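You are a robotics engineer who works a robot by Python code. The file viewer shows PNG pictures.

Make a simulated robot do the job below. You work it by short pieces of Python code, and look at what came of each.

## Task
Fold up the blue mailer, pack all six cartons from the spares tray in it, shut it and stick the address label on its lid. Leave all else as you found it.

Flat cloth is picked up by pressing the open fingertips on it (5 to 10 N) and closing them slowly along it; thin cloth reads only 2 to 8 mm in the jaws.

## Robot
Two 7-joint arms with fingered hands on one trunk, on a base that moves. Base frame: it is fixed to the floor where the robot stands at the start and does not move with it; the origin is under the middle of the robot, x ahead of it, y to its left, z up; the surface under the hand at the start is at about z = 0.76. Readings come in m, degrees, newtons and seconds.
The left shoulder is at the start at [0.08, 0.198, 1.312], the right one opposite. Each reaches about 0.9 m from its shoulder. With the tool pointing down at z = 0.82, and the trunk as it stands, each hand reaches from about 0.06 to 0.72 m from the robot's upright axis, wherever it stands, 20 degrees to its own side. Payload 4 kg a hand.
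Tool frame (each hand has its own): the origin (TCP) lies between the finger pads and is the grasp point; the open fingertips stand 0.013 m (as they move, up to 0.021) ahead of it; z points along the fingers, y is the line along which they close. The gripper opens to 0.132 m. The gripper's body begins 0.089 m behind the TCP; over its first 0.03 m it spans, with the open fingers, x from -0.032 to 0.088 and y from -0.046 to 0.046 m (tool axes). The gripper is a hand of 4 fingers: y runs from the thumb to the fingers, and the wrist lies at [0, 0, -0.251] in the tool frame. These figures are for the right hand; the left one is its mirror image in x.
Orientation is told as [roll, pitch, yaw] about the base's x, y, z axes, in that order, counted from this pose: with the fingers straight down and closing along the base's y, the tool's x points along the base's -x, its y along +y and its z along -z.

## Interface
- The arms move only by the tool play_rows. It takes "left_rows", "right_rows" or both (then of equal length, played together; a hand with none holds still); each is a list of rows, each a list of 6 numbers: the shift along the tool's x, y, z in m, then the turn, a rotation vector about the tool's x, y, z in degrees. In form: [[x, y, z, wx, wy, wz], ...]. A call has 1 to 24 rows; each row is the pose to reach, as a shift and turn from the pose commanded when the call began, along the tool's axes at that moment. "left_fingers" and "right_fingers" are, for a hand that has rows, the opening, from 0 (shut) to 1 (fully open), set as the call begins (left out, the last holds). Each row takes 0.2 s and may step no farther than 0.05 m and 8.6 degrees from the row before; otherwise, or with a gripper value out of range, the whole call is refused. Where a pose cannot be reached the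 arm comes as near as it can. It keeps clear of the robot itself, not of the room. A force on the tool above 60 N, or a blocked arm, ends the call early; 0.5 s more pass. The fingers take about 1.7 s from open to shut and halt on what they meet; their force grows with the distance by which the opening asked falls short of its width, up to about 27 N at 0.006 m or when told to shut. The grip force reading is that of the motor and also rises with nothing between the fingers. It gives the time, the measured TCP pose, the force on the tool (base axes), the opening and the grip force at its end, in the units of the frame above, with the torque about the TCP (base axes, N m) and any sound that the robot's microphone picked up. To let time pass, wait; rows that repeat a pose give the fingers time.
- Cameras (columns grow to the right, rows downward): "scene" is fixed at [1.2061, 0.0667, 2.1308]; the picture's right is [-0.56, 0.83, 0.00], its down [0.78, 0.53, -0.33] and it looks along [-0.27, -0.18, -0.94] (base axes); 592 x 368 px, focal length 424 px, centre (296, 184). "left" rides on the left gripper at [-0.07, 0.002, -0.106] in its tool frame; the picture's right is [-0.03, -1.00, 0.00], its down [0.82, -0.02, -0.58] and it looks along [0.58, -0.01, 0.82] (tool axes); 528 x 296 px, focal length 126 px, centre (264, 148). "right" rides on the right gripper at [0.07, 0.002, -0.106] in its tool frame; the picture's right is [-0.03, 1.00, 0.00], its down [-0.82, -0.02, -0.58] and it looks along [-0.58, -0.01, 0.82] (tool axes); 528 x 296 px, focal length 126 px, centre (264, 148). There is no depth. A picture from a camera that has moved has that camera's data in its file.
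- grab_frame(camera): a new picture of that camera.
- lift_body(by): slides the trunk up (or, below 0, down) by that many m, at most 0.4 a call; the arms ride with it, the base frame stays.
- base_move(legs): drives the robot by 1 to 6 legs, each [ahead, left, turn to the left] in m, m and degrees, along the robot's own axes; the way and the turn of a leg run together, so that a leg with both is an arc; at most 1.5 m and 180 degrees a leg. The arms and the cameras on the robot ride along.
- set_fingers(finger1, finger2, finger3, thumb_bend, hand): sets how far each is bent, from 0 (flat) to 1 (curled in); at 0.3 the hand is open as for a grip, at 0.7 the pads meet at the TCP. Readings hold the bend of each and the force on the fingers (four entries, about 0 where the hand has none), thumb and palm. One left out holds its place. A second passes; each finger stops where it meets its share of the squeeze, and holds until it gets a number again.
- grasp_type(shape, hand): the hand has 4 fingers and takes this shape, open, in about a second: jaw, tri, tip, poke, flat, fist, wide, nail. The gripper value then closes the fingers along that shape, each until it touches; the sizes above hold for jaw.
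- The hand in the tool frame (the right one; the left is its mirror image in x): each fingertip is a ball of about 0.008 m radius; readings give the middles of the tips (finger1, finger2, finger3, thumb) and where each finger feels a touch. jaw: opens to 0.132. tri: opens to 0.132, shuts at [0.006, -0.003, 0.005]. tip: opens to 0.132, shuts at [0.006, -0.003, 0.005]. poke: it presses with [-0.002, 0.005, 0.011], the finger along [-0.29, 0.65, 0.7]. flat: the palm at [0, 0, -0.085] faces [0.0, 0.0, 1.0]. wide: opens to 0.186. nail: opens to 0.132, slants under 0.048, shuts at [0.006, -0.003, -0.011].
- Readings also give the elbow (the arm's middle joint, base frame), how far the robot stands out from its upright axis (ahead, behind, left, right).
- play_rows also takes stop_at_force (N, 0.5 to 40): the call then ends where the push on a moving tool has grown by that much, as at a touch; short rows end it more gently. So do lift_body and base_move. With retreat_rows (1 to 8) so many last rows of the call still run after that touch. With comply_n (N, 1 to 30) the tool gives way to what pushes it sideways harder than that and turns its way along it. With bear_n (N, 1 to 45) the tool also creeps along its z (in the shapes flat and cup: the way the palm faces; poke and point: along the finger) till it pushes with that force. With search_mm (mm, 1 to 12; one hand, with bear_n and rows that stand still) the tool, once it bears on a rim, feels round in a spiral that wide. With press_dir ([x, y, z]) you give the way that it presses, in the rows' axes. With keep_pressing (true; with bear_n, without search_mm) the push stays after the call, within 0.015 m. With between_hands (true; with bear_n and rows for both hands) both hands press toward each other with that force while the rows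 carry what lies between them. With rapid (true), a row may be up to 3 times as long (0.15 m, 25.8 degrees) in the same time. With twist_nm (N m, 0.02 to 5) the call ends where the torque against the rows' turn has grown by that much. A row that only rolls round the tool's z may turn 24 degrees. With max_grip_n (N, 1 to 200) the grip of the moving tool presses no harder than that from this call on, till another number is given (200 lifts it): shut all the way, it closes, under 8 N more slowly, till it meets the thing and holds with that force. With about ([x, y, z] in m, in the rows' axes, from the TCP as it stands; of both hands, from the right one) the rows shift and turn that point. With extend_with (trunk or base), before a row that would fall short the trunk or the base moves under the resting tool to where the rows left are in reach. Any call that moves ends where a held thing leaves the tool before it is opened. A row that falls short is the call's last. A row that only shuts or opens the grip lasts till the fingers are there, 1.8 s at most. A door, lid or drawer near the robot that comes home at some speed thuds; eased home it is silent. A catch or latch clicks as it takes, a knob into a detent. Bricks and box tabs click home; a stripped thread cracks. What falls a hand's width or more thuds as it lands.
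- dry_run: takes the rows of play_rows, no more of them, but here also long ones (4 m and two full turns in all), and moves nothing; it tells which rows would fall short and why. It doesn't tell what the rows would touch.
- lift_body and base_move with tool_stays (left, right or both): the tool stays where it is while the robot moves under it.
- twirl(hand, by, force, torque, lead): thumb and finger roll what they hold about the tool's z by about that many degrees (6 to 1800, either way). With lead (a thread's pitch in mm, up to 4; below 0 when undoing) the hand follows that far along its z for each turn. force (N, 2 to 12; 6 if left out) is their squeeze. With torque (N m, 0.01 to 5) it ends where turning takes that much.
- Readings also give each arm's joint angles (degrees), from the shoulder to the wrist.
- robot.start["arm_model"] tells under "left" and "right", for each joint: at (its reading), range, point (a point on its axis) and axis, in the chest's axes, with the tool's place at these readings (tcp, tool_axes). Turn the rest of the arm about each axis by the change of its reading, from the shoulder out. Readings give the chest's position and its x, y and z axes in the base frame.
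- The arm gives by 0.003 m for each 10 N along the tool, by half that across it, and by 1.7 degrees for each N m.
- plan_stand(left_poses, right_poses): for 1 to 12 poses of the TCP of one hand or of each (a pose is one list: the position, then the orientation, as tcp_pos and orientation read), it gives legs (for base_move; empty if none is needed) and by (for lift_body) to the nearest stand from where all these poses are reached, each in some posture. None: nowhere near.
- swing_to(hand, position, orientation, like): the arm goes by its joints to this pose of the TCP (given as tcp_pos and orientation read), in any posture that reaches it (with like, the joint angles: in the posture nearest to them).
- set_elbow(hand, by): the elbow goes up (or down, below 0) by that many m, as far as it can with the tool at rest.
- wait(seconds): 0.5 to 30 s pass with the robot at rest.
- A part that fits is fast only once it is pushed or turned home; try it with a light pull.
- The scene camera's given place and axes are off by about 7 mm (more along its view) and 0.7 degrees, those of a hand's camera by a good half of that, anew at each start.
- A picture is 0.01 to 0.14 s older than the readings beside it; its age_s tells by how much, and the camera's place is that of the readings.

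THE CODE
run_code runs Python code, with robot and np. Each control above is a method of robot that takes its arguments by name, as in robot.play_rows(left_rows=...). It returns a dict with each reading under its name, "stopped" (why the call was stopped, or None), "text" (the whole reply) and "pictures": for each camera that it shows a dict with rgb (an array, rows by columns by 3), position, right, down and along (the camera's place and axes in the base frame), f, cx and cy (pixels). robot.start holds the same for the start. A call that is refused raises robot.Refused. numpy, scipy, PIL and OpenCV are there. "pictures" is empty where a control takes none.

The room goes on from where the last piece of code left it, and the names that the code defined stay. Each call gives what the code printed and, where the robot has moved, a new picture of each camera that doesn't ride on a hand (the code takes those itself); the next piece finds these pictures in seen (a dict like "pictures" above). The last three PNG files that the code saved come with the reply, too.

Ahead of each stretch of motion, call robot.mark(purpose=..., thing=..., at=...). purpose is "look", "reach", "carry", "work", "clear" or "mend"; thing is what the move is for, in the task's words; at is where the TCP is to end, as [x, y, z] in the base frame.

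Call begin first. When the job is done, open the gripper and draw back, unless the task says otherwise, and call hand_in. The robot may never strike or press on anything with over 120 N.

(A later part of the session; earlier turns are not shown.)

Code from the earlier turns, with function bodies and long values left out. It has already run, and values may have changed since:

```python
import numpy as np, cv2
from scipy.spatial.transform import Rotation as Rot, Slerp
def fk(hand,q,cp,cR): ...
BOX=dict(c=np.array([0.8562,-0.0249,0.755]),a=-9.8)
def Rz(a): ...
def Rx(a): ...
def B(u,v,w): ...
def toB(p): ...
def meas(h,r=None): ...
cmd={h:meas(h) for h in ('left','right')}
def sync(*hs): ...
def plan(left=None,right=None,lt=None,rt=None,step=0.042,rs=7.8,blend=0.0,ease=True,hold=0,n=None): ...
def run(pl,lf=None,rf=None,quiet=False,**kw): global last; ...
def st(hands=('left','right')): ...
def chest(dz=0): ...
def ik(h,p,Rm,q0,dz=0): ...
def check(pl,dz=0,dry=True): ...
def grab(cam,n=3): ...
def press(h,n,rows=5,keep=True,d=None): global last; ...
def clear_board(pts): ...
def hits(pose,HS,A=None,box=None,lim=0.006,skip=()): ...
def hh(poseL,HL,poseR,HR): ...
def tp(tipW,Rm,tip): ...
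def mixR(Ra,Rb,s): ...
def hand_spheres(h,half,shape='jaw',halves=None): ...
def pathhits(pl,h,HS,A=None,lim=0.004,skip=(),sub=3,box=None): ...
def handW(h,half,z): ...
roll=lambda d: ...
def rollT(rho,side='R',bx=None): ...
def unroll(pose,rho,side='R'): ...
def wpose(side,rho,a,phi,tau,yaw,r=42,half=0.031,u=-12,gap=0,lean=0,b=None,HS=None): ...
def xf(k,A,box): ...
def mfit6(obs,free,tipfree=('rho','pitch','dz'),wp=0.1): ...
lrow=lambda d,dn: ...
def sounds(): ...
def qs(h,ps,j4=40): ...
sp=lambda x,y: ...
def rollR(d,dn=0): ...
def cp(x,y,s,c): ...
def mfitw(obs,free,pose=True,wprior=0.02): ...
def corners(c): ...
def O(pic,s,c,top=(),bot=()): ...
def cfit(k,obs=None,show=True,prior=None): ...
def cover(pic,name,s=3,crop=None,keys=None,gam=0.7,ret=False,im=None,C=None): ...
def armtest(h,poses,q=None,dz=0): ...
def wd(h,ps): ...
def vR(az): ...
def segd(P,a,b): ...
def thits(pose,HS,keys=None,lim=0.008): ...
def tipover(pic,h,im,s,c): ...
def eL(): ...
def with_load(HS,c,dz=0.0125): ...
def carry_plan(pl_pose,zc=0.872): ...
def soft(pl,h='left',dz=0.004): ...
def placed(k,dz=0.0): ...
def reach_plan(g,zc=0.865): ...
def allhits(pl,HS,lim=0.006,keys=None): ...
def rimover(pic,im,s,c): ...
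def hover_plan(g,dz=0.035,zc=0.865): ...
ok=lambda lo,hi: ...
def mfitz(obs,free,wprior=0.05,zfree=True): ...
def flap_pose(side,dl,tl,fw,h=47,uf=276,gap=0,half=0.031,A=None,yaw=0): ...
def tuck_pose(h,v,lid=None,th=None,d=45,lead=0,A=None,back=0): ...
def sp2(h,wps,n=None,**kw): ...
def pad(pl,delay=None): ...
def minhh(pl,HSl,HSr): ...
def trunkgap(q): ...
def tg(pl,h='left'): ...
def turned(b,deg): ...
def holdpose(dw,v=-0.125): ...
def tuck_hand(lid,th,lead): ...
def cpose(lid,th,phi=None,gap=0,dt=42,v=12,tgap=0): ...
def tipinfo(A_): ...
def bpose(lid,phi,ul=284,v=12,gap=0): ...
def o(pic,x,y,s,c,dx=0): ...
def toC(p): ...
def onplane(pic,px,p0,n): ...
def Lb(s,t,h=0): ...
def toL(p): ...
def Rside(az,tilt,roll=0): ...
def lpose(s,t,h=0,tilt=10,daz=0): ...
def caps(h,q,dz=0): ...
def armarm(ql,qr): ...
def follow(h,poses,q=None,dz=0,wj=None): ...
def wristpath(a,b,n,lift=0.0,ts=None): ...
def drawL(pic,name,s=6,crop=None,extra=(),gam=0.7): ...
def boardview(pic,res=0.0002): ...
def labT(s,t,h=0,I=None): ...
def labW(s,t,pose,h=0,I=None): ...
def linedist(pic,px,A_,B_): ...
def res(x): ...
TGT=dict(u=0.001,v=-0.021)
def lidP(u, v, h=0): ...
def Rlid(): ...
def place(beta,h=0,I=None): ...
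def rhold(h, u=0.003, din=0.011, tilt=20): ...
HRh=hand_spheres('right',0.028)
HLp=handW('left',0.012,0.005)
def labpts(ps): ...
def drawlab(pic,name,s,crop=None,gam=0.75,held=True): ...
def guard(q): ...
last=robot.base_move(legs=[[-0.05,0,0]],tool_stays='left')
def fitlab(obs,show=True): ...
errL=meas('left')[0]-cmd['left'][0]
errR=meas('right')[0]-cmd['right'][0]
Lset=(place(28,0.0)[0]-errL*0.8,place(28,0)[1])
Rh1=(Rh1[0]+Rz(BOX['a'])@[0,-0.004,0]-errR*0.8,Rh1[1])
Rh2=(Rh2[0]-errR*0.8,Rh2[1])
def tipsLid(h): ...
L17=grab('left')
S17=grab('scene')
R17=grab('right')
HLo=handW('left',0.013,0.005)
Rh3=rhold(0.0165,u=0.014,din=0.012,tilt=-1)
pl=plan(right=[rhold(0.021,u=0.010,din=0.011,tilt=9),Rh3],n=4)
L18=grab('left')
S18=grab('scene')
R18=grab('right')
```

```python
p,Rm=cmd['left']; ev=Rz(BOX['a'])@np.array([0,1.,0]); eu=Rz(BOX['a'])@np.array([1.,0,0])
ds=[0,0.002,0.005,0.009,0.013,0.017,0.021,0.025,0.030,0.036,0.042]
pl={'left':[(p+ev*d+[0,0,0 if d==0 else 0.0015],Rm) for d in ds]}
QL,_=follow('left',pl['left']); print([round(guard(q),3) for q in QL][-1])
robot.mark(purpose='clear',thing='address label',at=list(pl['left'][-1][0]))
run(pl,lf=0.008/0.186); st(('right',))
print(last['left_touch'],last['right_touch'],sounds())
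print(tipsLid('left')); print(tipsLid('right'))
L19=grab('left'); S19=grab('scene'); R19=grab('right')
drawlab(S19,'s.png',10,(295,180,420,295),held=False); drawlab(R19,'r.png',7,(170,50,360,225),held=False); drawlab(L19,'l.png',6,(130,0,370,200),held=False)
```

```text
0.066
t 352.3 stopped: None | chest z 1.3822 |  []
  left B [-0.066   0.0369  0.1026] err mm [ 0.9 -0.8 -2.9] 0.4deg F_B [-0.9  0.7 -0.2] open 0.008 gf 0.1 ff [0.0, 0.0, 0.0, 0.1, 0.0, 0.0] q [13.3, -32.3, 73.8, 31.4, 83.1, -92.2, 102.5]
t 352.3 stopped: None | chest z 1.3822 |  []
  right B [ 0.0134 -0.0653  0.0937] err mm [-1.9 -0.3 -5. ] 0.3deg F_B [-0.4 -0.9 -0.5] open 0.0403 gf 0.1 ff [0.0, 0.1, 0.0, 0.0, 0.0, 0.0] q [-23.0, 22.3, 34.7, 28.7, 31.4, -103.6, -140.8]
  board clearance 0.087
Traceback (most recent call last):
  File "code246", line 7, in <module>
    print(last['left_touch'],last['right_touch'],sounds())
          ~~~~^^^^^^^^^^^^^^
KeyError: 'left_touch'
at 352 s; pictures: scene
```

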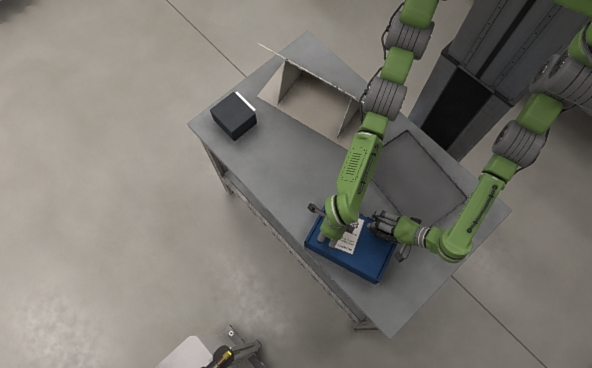

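```python
print(last['text'])
print(tipsLid('left')); print(tipsLid('right'))
L19=grab('left'); S19=grab('scene'); R19=grab('right')
drawlab(S19,'s.png',10,(295,180,420,295),held=False); drawlab(R19,'r.png',7,(170,50,360,225),held=False); drawlab(L19,'l.png',6,(130,0,370,200),held=False)
```

```text
time_s: 352.3
left_tcp_pos: [0.8155, 0.0841, 0.8641]
left_orientation: [-53.8, -2.4, 3.5]
left_wrist_force: [-1.0, 0.6, -0.2]
left_ft_torque: [-0.06, 0.01, 0.02]
left_opening: 0.008
left_grasp_force: 0.1
left_shape: wide
left_bend: [0.68, 0.68, 0.68, 0.68]
left_finger forces: [0.0, 0.0, 0.0, 0.1, 0.0, 0.0]
left_fingertips: [[-0.0176, 0.0108, 0.0053], [0.0183, 0.0111, 0.0047], [0.0189, -0.0114, 0.0044], [-0.0198, -0.0122, 0.0051]]
left_joint angles: [13.3, -32.3, 73.8, 31.4, 83.1, -92.2, 102.5]
left_elbow: [0.5153, 0.2775, 1.1369]
right_tcp_pos: [0.9028, -0.0114, 0.8552]
right_orientation: [0.0, 1.0, 94.7]
right_wrist_force: [-0.3, -0.9, -0.5]
right_still pressing with: 3
right_ft_torque: [0.01, 0.01, 0.01]
right_opening: 0.0403
right_grasp_force: 0.1
right_shape: jaw
right_bend: [0.58, 0.58, 0.58, 0.58]
right_finger forces: [0.0, 0.1, 0.0, 0.0, 0.0, 0.0]
right_fingertips: [[0.0185, 0.0273, 0.0047], [-0.0184, 0.0273, 0.007], [-0.0177, -0.028, 0.0048], [0.0198, -0.0276, 0.0055]]
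right_joint angles: [-23.0, 22.3, 34.7, 28.7, 31.4, -103.6, -140.8]
right_elbow: [0.6049, -0.066, 1.1657]
left joints allow a turn about the tool's z of: [290.0, -80.0]
trunk travel left (down, up): [-0.792, 0.048]
robot x, y, heading: [0.347, 0.0952, -11.7]
stands out: [0.639, 0.275, 0.324, 0.286]
chest position: [0.3498, 0.0986, 1.3822]
chest axes: [[0.9796, -0.2008, -0.0022], [0.2008, 0.9796, -0.0007], [0.0023, 0.0002, 1.0]]
stops so far: 4
[[-47.4, 38.7, 17.2], [-83.3, 40.0, 17.1], [-84.2, 27.0, 35.4], [-45.5, 25.2, 35.9]]
[[-13.4, -83.9, 13.8], [-13.6, -47.0, 10.9], [41.7, -47.6, 11.1], [41.4, -85.1, 11.1]]
at 352 s; pictures: s.png, r.png, l.png
```

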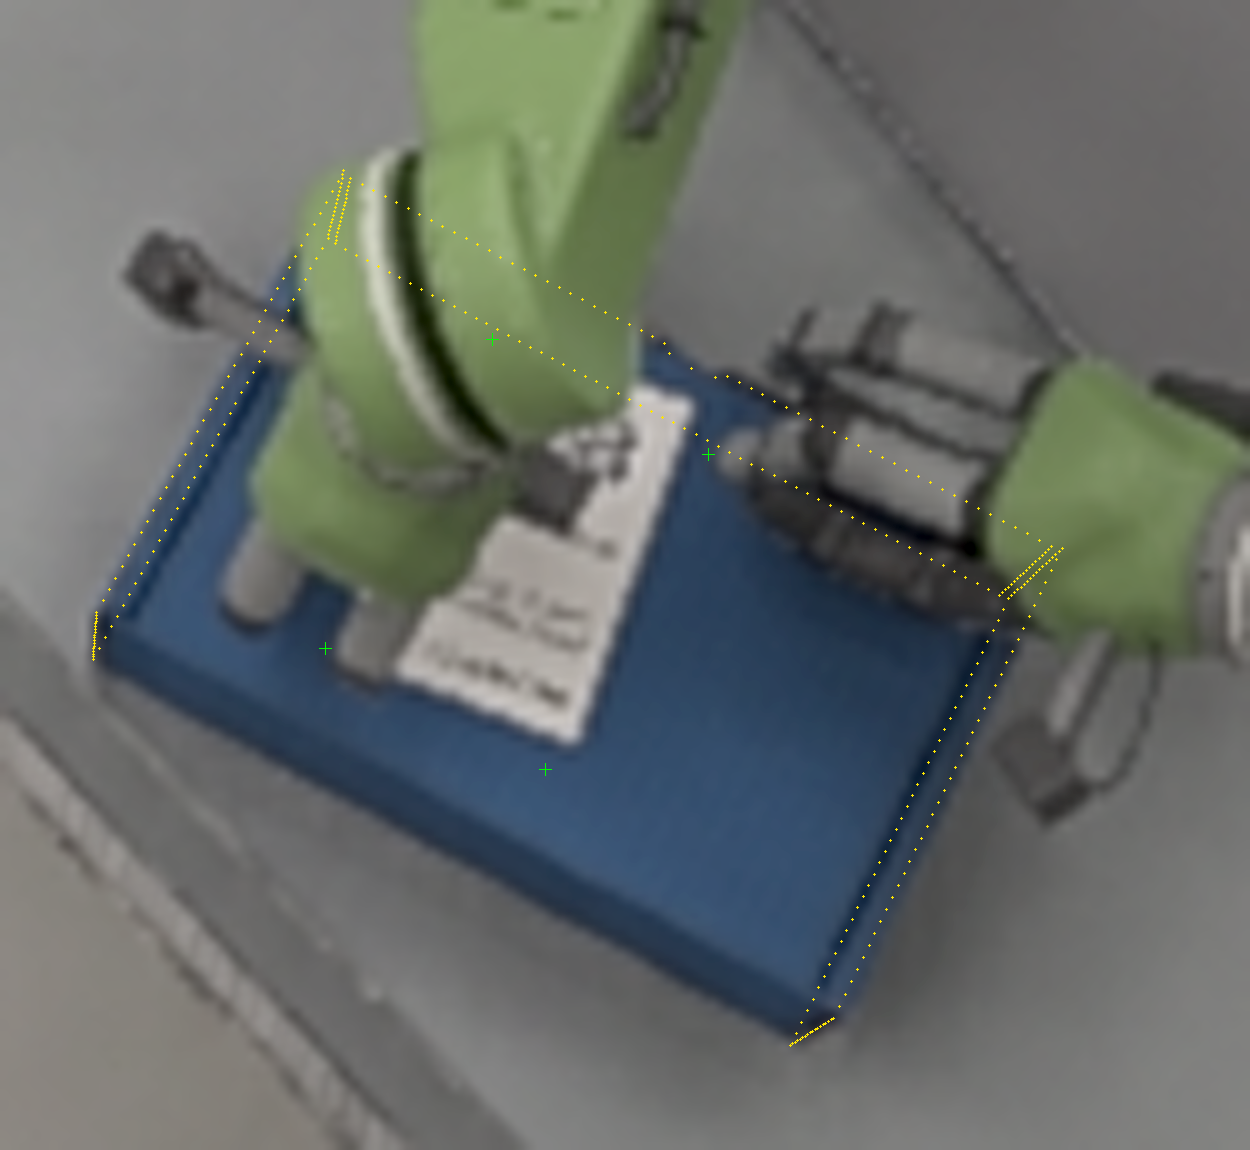

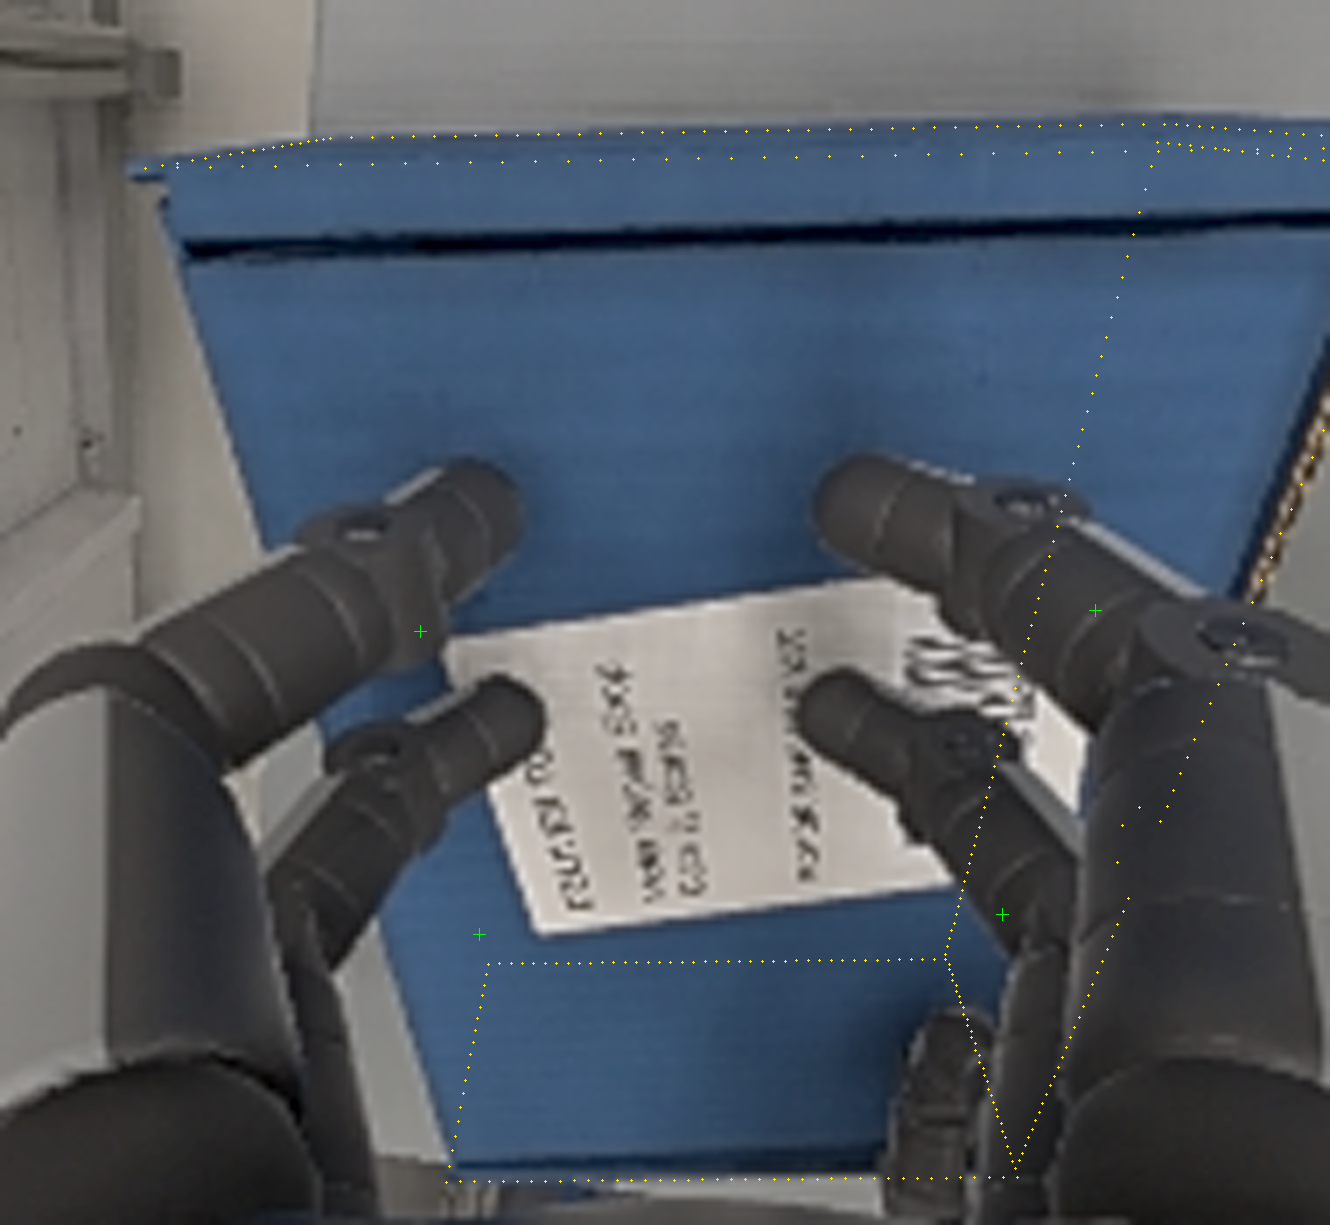

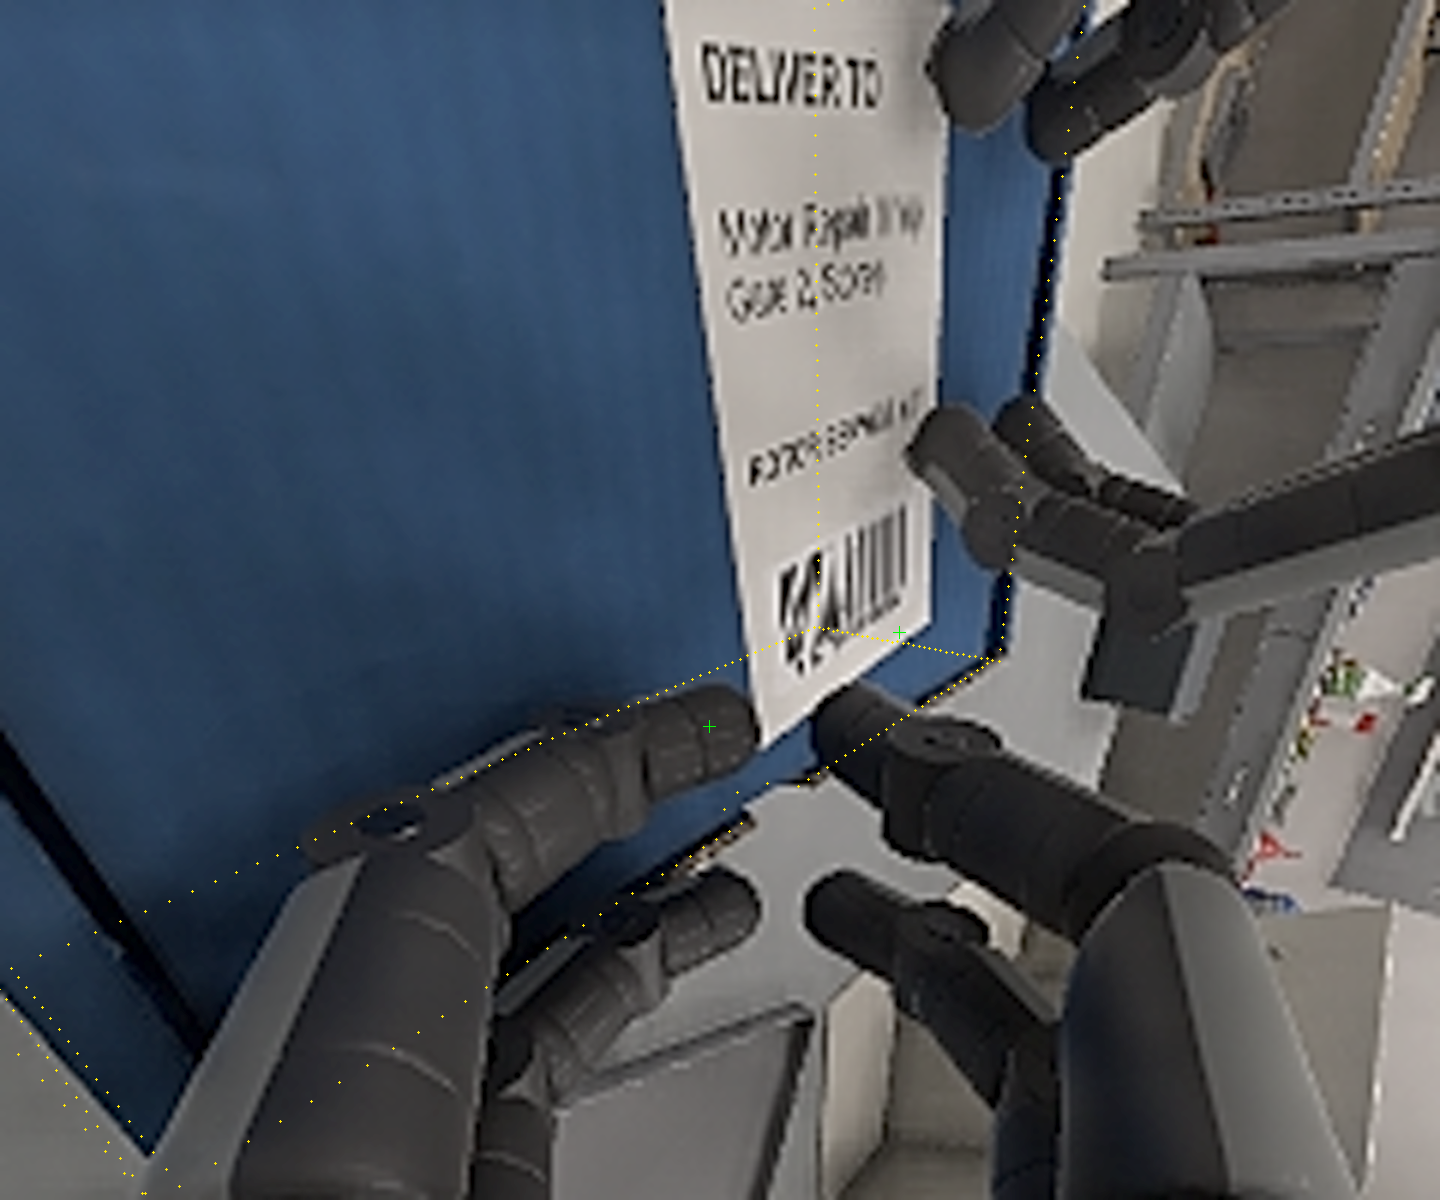

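```python
def onlid(pic,px,h=0.0006):
    P=onplane(pic,px,lidP(0,0,h),Rlid()[:,2]); return (Rlid().T@(P-lidP(0,0)))[:2]*1000
cr=(170,50); cl=(130,0); cs=(295,180)
for nm,pic,px in (('farR',R19,cp(441,640,7,cr)),('farL',R19,cp(538,937,7,cr)),('Redge',R19,cp(885,577,7,cr)),('Ledge',R19,cp(950,885,7,cr)),('nearL',L19,cp(762,750,6,cl)),('nearR',L19,cp(931,620,6,cl)),('nearL S',S19,cp(694,402,10,cs)),('farL S',S19,cp(579,746,10,cs)),
                  ('lid backR',R19,cp(185,262,7,cr)),('lid R edge',R19,cp(1300,228,7,cr)),('lid back edge',R19,cp(262,545,7,cr)),('lid backL',R19,cp(455,1160,7,cr)),('front',R19,cp(1228,590,7,cr))):
    print(nm,onlid(pic,px).round(1))
```

```text
farR [ 54.7 -57.6]
farL [45.4 17.7]
Redge [-18.8 -66.9]
Ledge [-42.3   6.3]
nearL [-67.2   1.3]
nearR [-56.6 -75.4]
nearL S [-68.8   5.6]
farL S [46.7 22.6]
lid backR [  78.8 -115.7]
lid R edge [ -67.5 -116.9]
lid back edge [ 79.6 -75.7]
lid backL [ 76.2 107.5]
front [-77.2 -62.6]
at 352 s; pictures: none, as the robot has not moved
```

```python
sync('right')
def rlab(u,v,yaw,h):
    Rm=Rlid()@Rz(yaw)@Rz(-BOX['a'])@rhold(0,tilt=0)[1]
    return tp(lidP(u,v,h),Rm,[0,0,0.005])
cur=(-0.0065,-0.0267,7.0)
Rc1=rlab(*cur,0.0125)
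Lrest=(B(-0.05,0.165,0.175),Rside(BOX['a'],72))
L1_=(cmd['left'][0]+ev*0.012+eu*0.003+[0,0,0.02],mixR(cmd['left'][1],Lrest[1],0.18))
pll=plan(left=[L1_]+wristpath(L1_,Lrest,4),blend=0.01,step=0.035,rs=7)
mid=(0.5*(cmd['right'][0]+Rc1[0])+[0,0,0.008],mixR(cmd['right'][1],Rc1[1],0.5))
plr=plan(right=[(cmd['right'][0]+[0,0,0.006],cmd['right'][1]),mid,(Rc1[0]+[0,0,0.004],Rc1[1]),Rc1],blend=0.004,n=7)
pl=pad({**pll,**plr})
QL,EL=follow('left',pl['left']); QR,ER=follow('right',pl['right'])
print(len(QL),EL.max(),ER.max(),[round(guard(q),3) for q in QL],min(clear_board(fk('right',q,*chest())[0]) for q in QR),minhh(pl,HLo,HRh),[round(armarm(a,b),3) for a,b in zip(QL,QR)])
print(pathhits(pl,'left',HLo,lim=0.006),QL[-1].round(0))
```

```text
7 0.00115381630952461 0.0006059289016239498 [np.float64(0.061), np.float64(0.057), np.float64(0.054), np.float64(0.051), np.float64(0.05), np.float64(0.049), np.float64(0.049)] 0.06992223008093551 (np.float64(58.7), np.str_('f4.d'), np.str_('f2.p')) [np.float64(0.032), np.float64(0.037), np.float64(0.047), np.float64(0.06), np.float64(0.074), np.float64(0.089), np.float64(0.095)]
{} [  14.  -42.   95.   43.   56. -115.  132.]
at 352 s; pictures: none, as the robot has not moved
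```

```python
for uu,vv,ww,tl in ((0.01,0.15,0.16,62),(0.02,0.16,0.17,60),(0.0,0.14,0.16,65)):
    Lrest=(B(uu,vv,ww),Rside(BOX['a'],tl))
    L1_=(cmd['left'][0]+ev*0.010+eu*0.010+[0,0,0.018],mixR(cmd['left'][1],Lrest[1],0.2))
    pll=plan(left=[L1_]+wristpath(L1_,Lrest,4),blend=0.01,step=0.03,rs=7)
    pl=pad({**pll,**plr})
    QL,EL=follow('left',pl['left']); QR,ER=follow('right',pl['right'])
    print(len(QL),[round(float(guard(q)),3) for q in QL],minhh(pl,HLo,HRh),[round(float(armarm(a,b)),3) for a,b in zip(QL,QR)],pathhits(pl,'left',HLo,lim=0.006),QL[-1].round(0))
```

```text
7 [0.063, 0.064, 0.067, 0.072, 0.078, 0.084, 0.088] (np.float64(58.0), np.str_('f4.tip'), np.str_('f2.m')) [0.029, 0.03, 0.037, 0.048, 0.06, 0.072, 0.078] {} [  18.  -22.   85.   26.   63. -110.  124.]
7 [0.063, 0.065, 0.069, 0.075, 0.083, 0.091, 0.095] (np.float64(58.5), np.str_('f4.tip'), np.str_('f2.m')) [0.029, 0.032, 0.04, 0.053, 0.068, 0.082, 0.089] {} [  20.  -18.   84.   24.   66. -112.  123.]
7 [0.063, 0.064, 0.068, 0.072, 0.077, 0.08, 0.08] (np.float64(58.1), np.str_('f4.tip'), np.str_('f2.m')) [0.029, 0.032, 0.041, 0.054, 0.066, 0.07, 0.067] {} [  15.  -25.   88.   28.   60. -109.  127.]
at 352 s; pictures: none, as the robot has not moved
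```

```python
Lrest=(B(0.02,0.155,0.17),Rside(BOX['a'],62))
L1_=(cmd['left'][0]+ev*0.004+eu*0.018+[0,0,0.015],mixR(cmd['left'][1],Lrest[1],0.15))
pll=plan(left=[L1_]+wristpath(L1_,Lrest,4),blend=0.008,step=0.028,rs=7)
pl=pad({**pll,**plr},{'right':1})
QL,EL=follow('left',pl['left']); QR,ER=follow('right',pl['right'])
g=[round(float(guard(q)),3) for q in QL]; print(g,minhh(pl,HLo,HRh),pathhits(pl,'left',HLo,lim=0.005))
# the right hand's first row already lifts, so that its standing push ends at once
pl['right'][0]=(cmd['right'][0]+[0,0,0.003],cmd['right'][1])
assert min(g)>0.065
robot.mark(purpose='mend',thing='address label',at=list(Rc1[0]))
run(pl,rf=0.05/0.132)
print(tipsLid('right'))
L20=grab('left'); S20=grab('scene'); R20=grab('right')
drawlab(S20,'s.png',10,(295,180,420,295),held=False); drawlab(R20,'r.png',7,(170,50,360,225),held=False); drawlab(L20,'l.png',3,held=False)
```

```text
[0.068, 0.07, 0.073, 0.078, 0.085, 0.091, 0.095, 0.095] (np.float64(55.1), np.str_('f4.tip'), np.str_('f2.m')) {}
t 355.0 stopped: None | chest z 1.3818 |  []
  left B [0.0199 0.1539 0.1668] err mm [-0.1 -1.1 -3.2] 0.2deg F_B [-0.1  0.2  0.5] open 0.008 gf 0.1 ff [0.1, 0.1, 0.1, 0.0, 0.0, 0.0] q [18.5, -19.0, 85.1, 23.7, 64.1, -110.8, 123.7]
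  right B [-0.0072 -0.0276  0.0923] err mm [-0.6 -0.9 -0.9] 0.2deg F_B [-1.4  0.5  0.4] open 0.0501 gf 0.0 ff [0.1, 0.0, 0.0, 0.1, 0.0, 0.0] q [-27.3, 13.8, 40.2, 34.4, 32.2, -104.2, -142.9]
  board clearance 0.069
[[-37.9, -49.7, 11.0], [-41.8, -13.9, 11.8], [24.3, -6.2, 11.2], [28.0, -42.3, 11.3]]
at 355 s; pictures: scene, s.png, r.png, l.png
```

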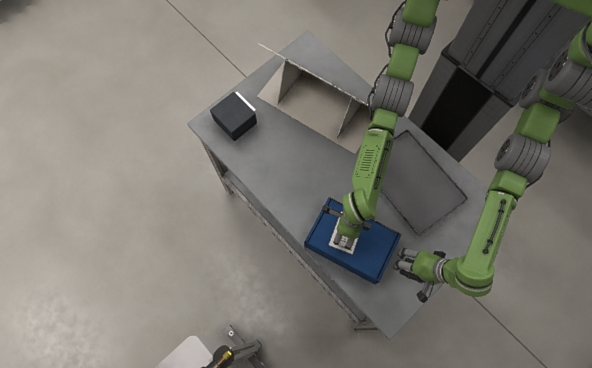

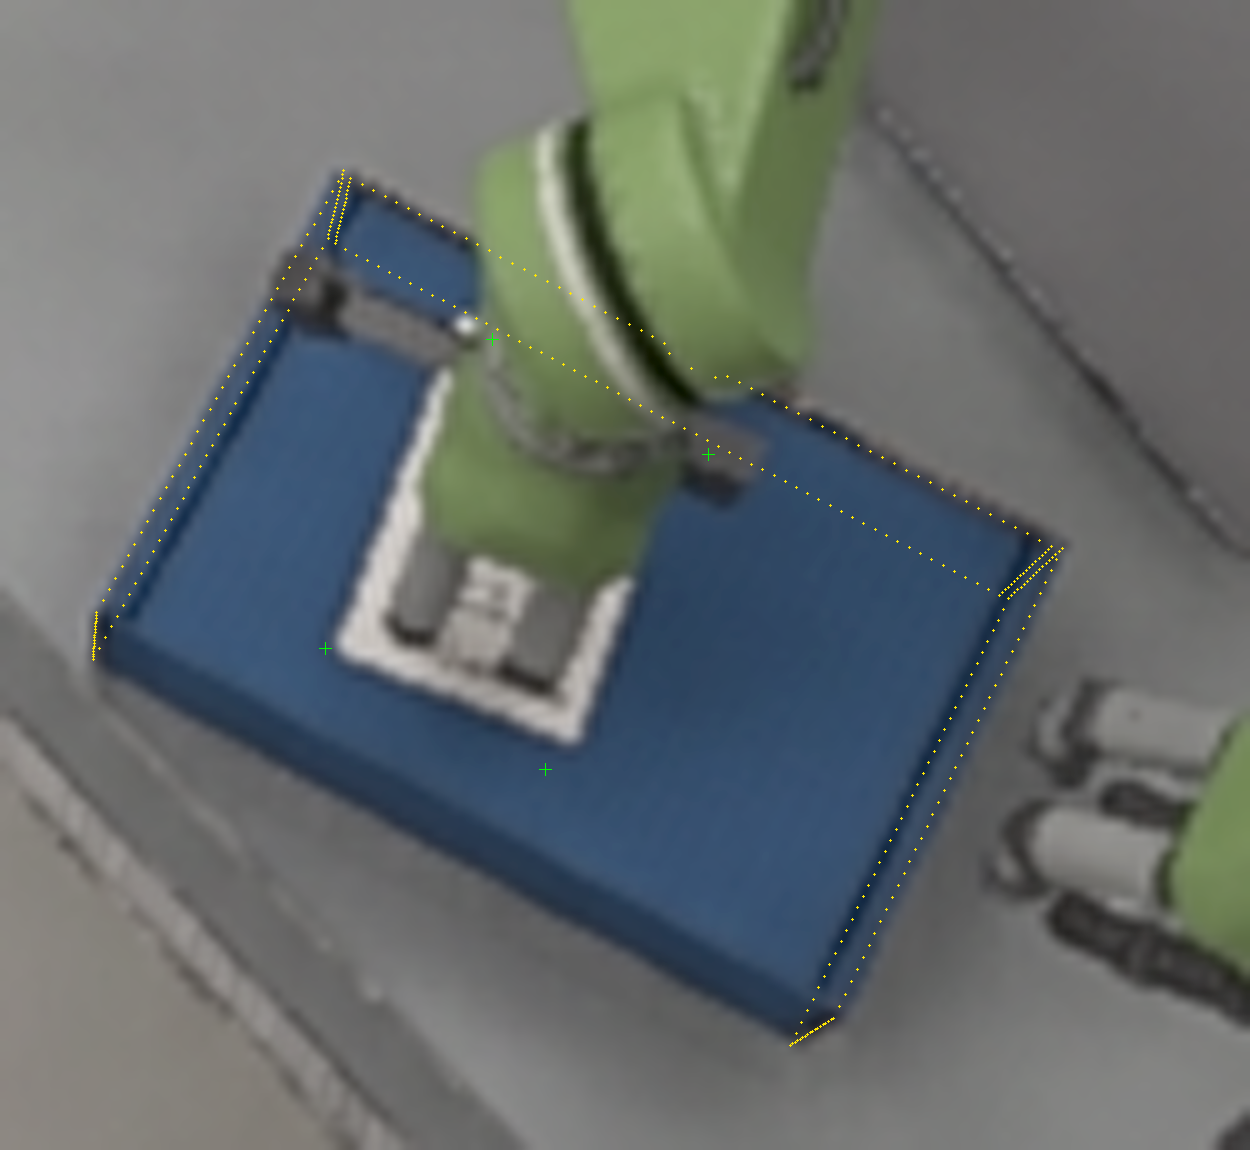

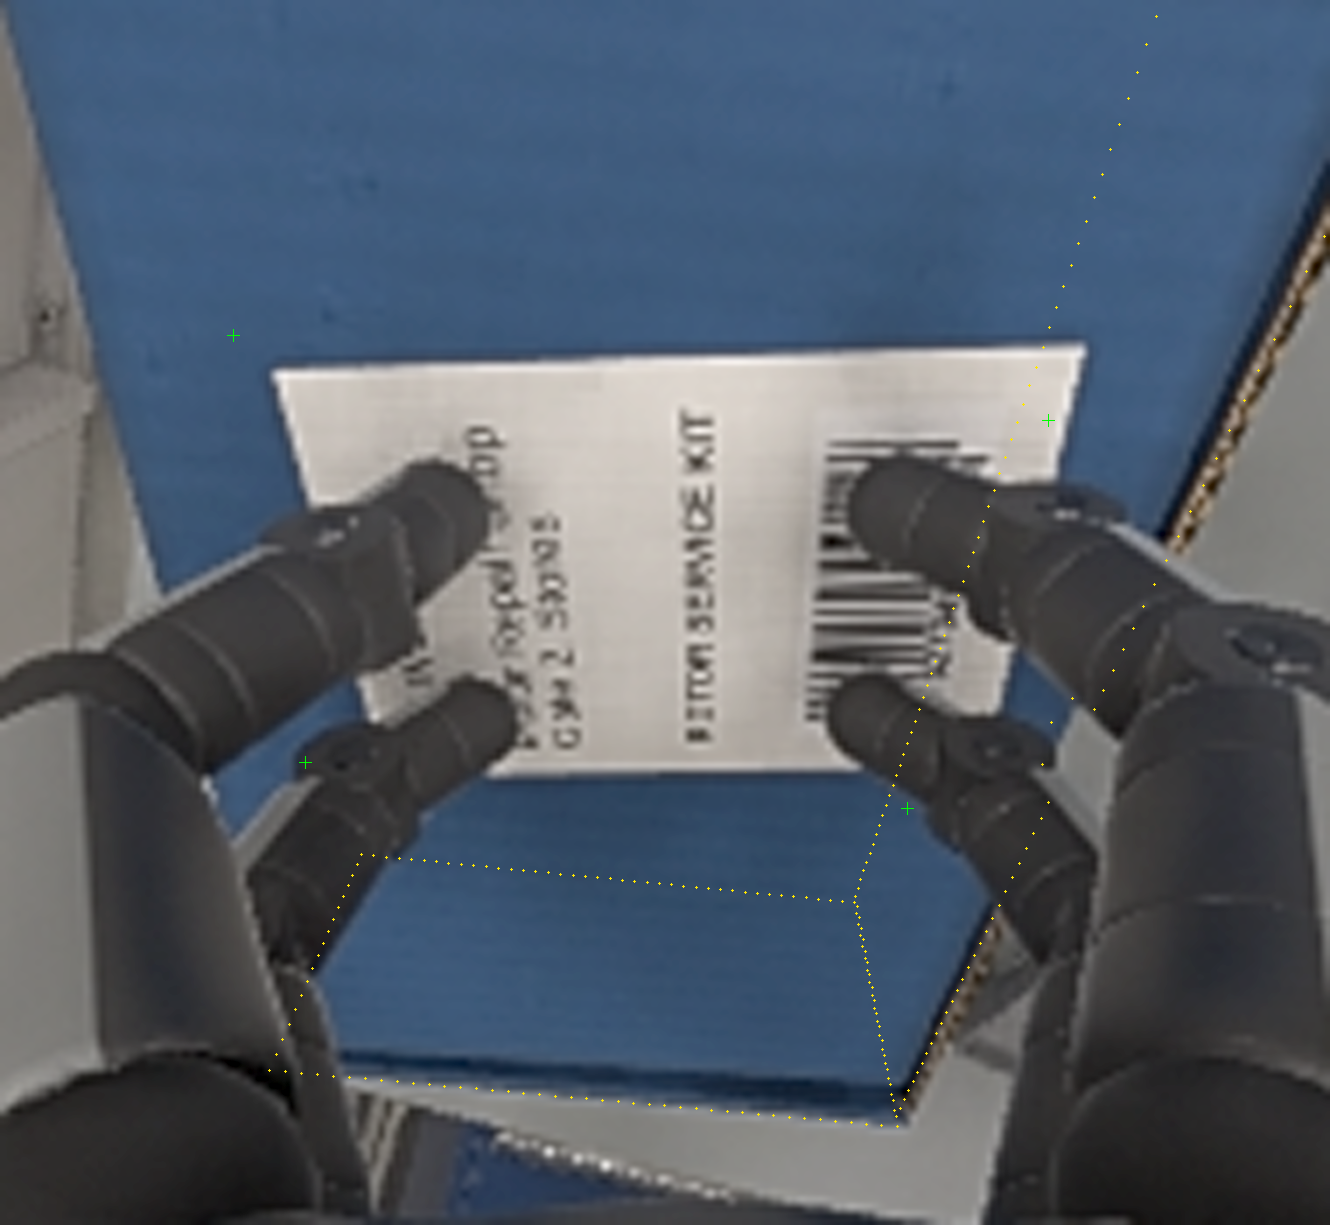

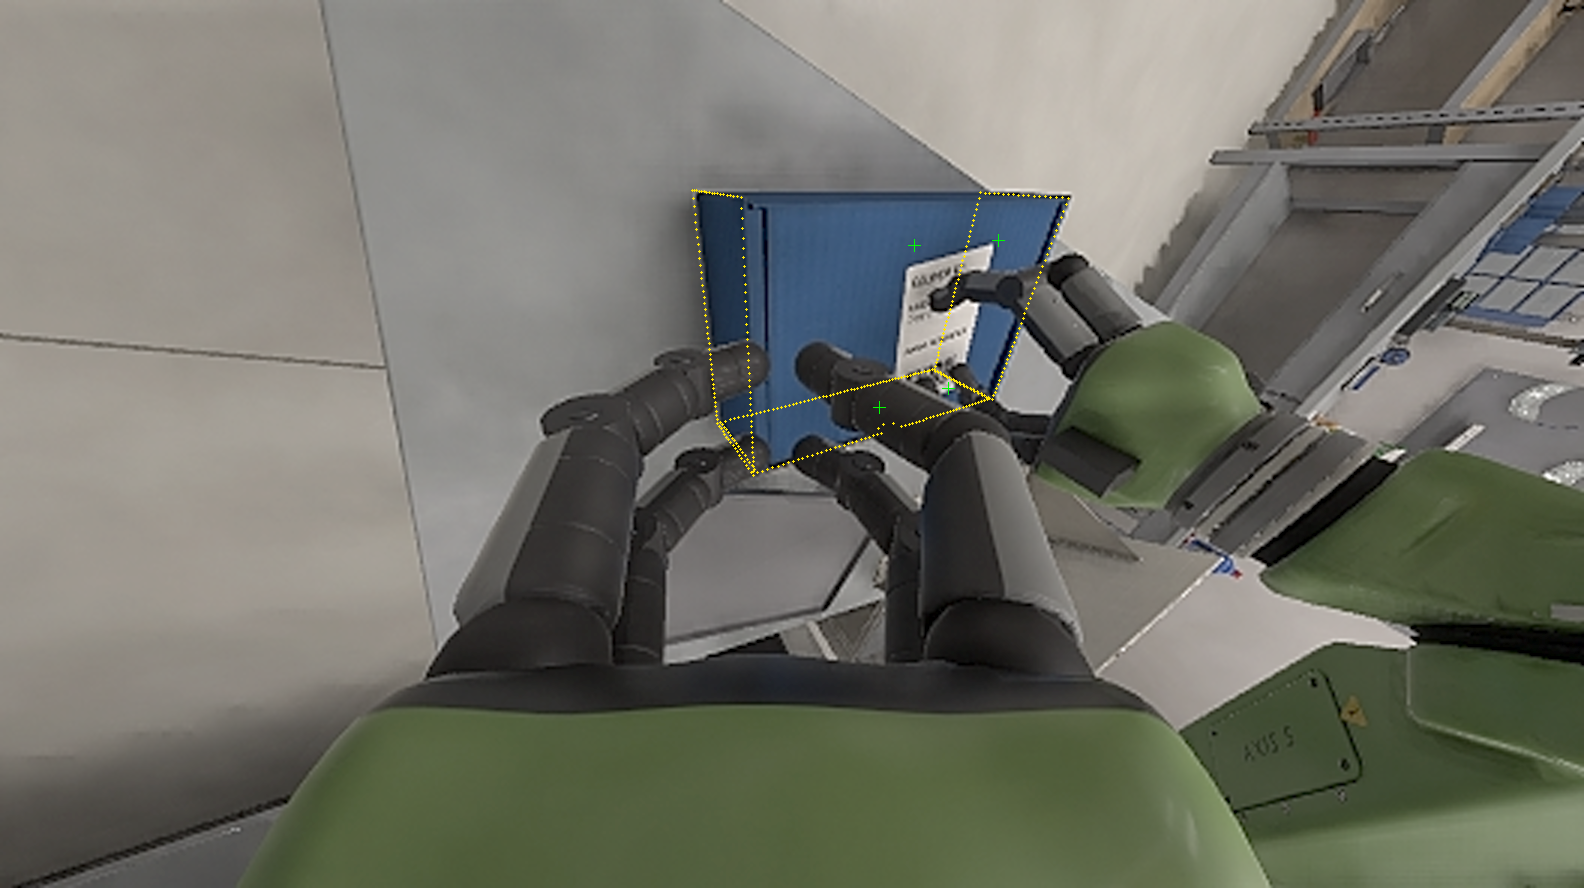

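```python
robot.mark(purpose='mend',thing='address label',at=list(rlab(TGT['u'],TGT['v'],0,0.0095)[0]))
for dz in (0.0015,0.0008,0.0008,0.0008,0.0008):
    p,Rm=cmd['right']; run({'right':[(p-[0,0,dz],Rm)]},quiet=True)
    ff=last['right_finger forces']; print(dz,ff,last['right_wrist_force'],np.mean(tipsLid('right'),0).round(1))
    if sum(ff)>0.7: break
print(last.get('right_touch'))
```

```text
0.0015 [0.1, 0.0, 0.1, 0.1, 0.0, 0.0] [0.5, 0.3, -0.4] [ -6.7 -27.8  11. ]
0.0008 [0.0, 0.0, 0.0, 0.0, 0.0, 0.1] [-0.8, 0.1, 0.7] [ -5.4 -28.2   9.7]
0.0008 [0.5, 0.0, 0.1, 0.0, 0.0, 0.0] [0.3, -0.1, 0.0] [ -5.5 -27.7   8.5]
0.0008 [1.1, 0.4, 0.0, 0.0, 0.0, 0.0] [0.2, -0.5, 1.2] [ -5.2 -27.7   8.4]
[[0.017, 0.0336, 0.0144], [-0.0208, 0.0329, 0.0149], None, None]
at 357 s; pictures: scene
```

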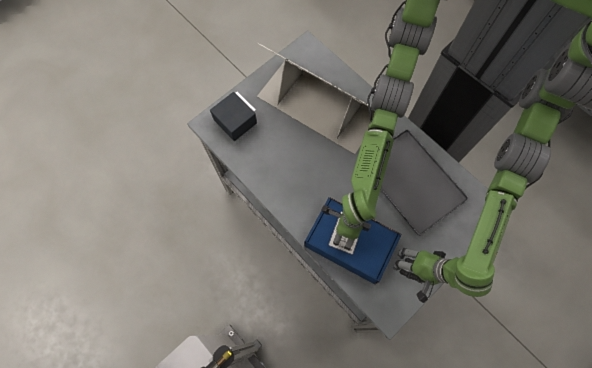

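```python
p,Rm=cmd['right']; Rl_=Rlid()
c0_=lidP(cur[0],cur[1],0.009)
def dragged(f):
    Q=Rot.from_rotvec(np.radians(-cur[2]*f)*Rl_[:,2]).as_matrix()@Rot.from_rotvec(np.radians(0.8*f)*Rl_[:,1]).as_matrix()
    return (c0_+Q@(p-c0_)+Rl_@np.array([TGT['u']-cur[0],TGT['v']-cur[1],0])*f,Q@Rm)
pl={'right':[dragged(f) for f in (0.15,0.35,0.6,0.85,1.0)]}
run(pl,bear_n=1.8)
print(tipsLid('right'),sounds())
L21=grab('left'); S21=grab('scene'); R21=grab('right')
drawlab(S21,'s.png',10,(295,180,420,295),held=False); drawlab(R21,'r.png',7,(170,50,360,225),held=False)
```

```text
t 358.1 stopped: None | chest z 1.3818 |  []
  right B [ 0.0022 -0.022   0.0903] err mm [0. 0. 0.] 0.0deg F_B [-0.1 -0.6  2.1] open 0.0498 gf 0.1 ff [0.9, 0.0, 1.3, 0.0, 0.0, 0.0] q [-27.5, 18.1, 37.5, 31.0, 31.6, -102.4, -136.7]
  board clearance 0.079
[[-31.1, -40.2, 8.9], [-30.6, -4.2, 9.9], [35.0, -4.6, 9.8], [35.2, -40.8, 8.6]] []
at 358 s; pictures: scene, s.png, r.png
```

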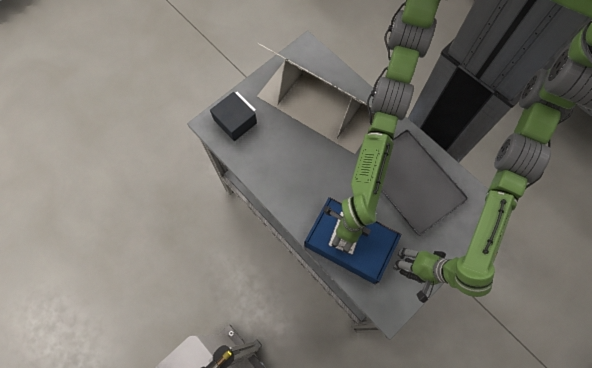

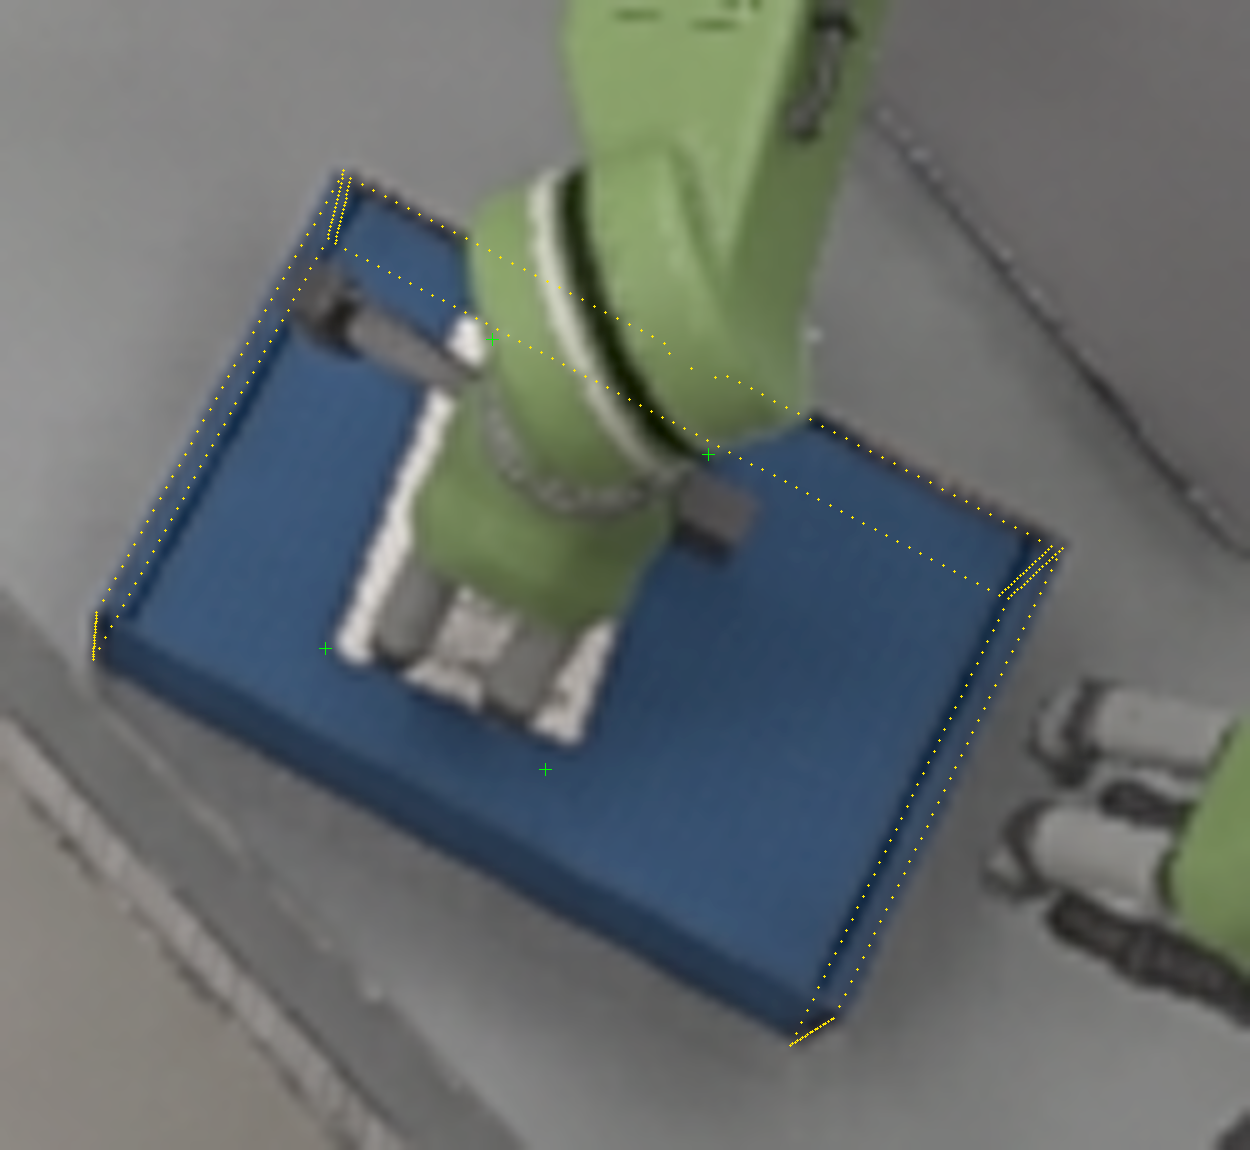

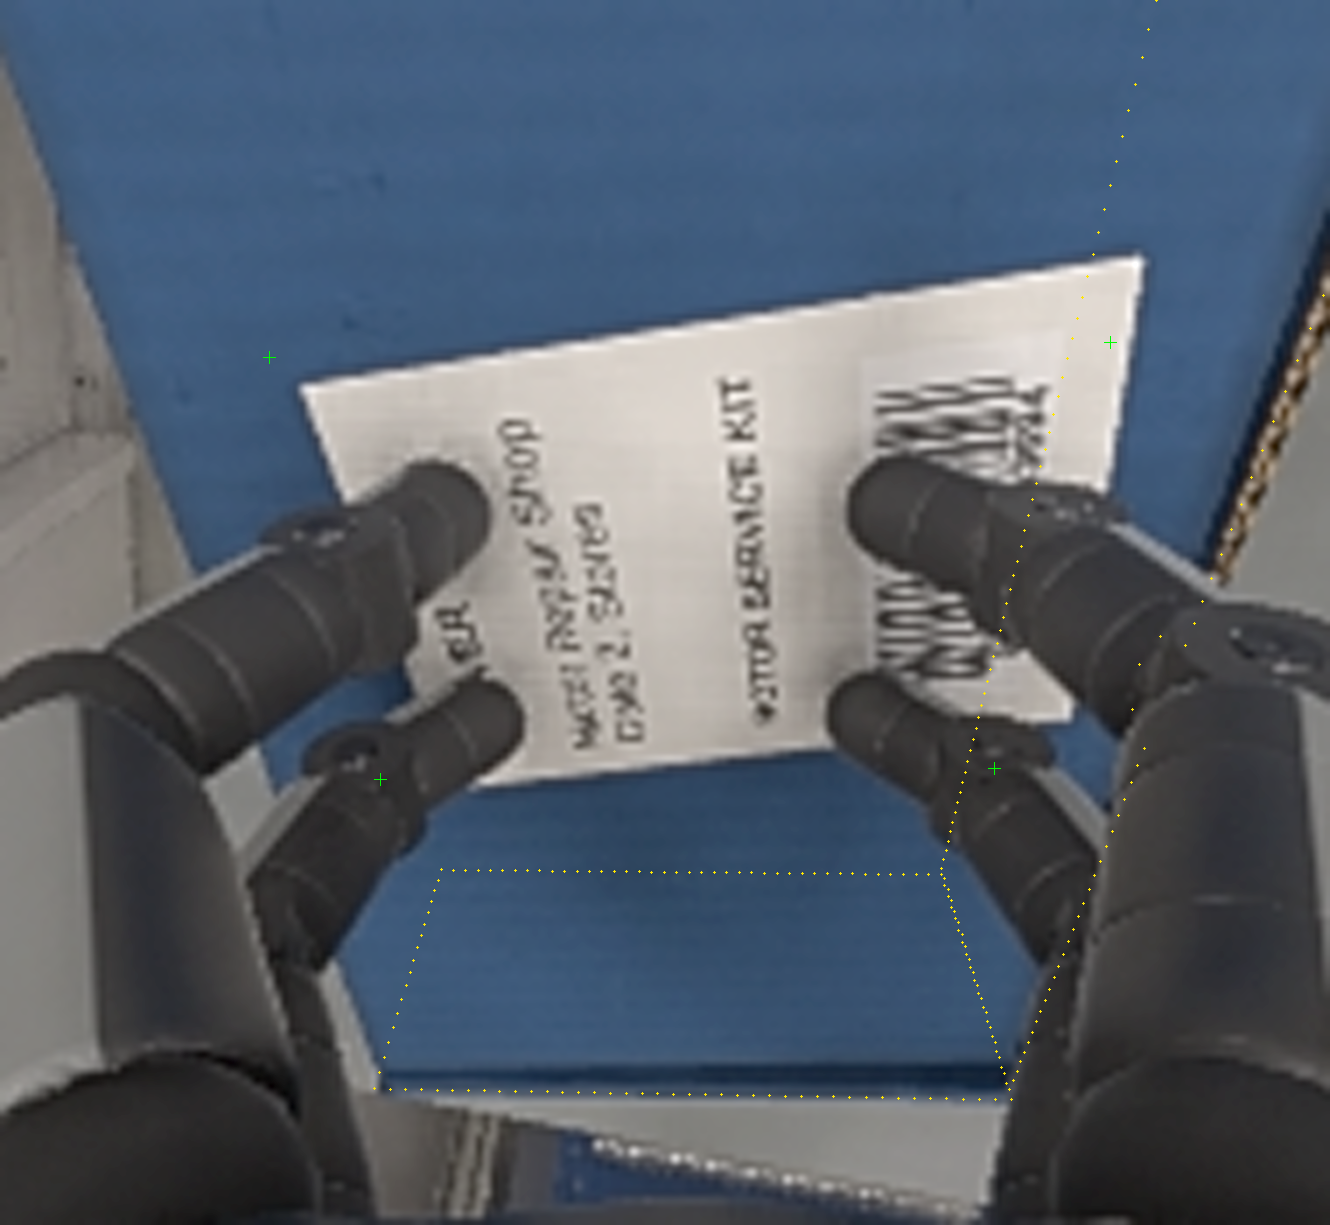

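```python
def padpose(u,v,yaw,h,tau):
    Rm=rlab(u,v,yaw,h)[1]; Rm=Rm@Rx(tau)
    return tp(lidP(u,v,h),Rm,[0,-0.074,0.005])
HRo=hand_spheres('right',0.074)
for tau in (-10,0,10):
    for uu in (-0.0065,0.02):
        ps=padpose(uu,cur[1],7,0.009,tau); q,e,_=ik('right',*ps,np.array(last['right_joint angles']))
        print(tau,uu,toB(ps[0]).round(3),'front tips',toB(ps[0]+ps[1]@[0,0.074,0.005]).round(3),q.round(0),'stand %.3f'%clear_board(fk('right',q,*chest())[0]),'arm %.3f'%armarm(np.array(last['left_joint angles']),q),hits(ps,HRo,lim=0.004))
```

```text
-10 -0.0065 [-0.078 -0.035  0.1  ] front tips [-0.152 -0.044  0.105] [ -27.    3.   53.   33.   41. -120. -135.] stand 0.069 arm 0.108 {'lid/f3.tip': np.float64(0.5), 'lid/f4.tip': np.float64(0.5)}
-10 0.02 [-0.052 -0.035  0.101] front tips [-0.125 -0.044  0.106] [ -27.   12.   47.   29.   40. -117. -137.] stand 0.079 arm 0.099 {'lid/f3.tip': np.float64(0.5), 'lid/f4.tip': np.float64(0.5)}
0 -0.0065 [-0.08  -0.036  0.087] front tips [-0.153 -0.045  0.08 ] [ -28.   -7.   51.   49.   36. -111. -139.] stand 0.036 arm 0.116 {'lid/f3.tip': np.float64(0.5), 'lid/f4.tip': np.float64(0.5)}
0 0.02 [-0.054 -0.036  0.088] front tips [-0.127 -0.045  0.08 ] [ -27.   -0.   48.   44.   35. -109. -141.] stand 0.048 arm 0.105 {'lid/f3.tip': np.float64(0.5), 'lid/f4.tip': np.float64(0.5)}
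10 -0.0065 [-0.079 -0.036  0.074] front tips [-0.15  -0.044  0.054] [ -28.  -14.   47.   61.   29.  -98. -145.] stand 0.011 arm 0.125 {'lid/f3.tip': np.float64(0.5), 'lid/f4.tip': np.float64(0.5)}
10 0.02 [-0.053 -0.036  0.075] front tips [-0.124 -0.044  0.055] [ -27.   -8.   46.   56.   28.  -97. -146.] stand 0.017 arm 0.113 {'lid/f3.tip': np.float64(0.5), 'lid/f4.tip': np.float64(0.5)}
at 358 s; pictures: none, as the robot has not moved
```

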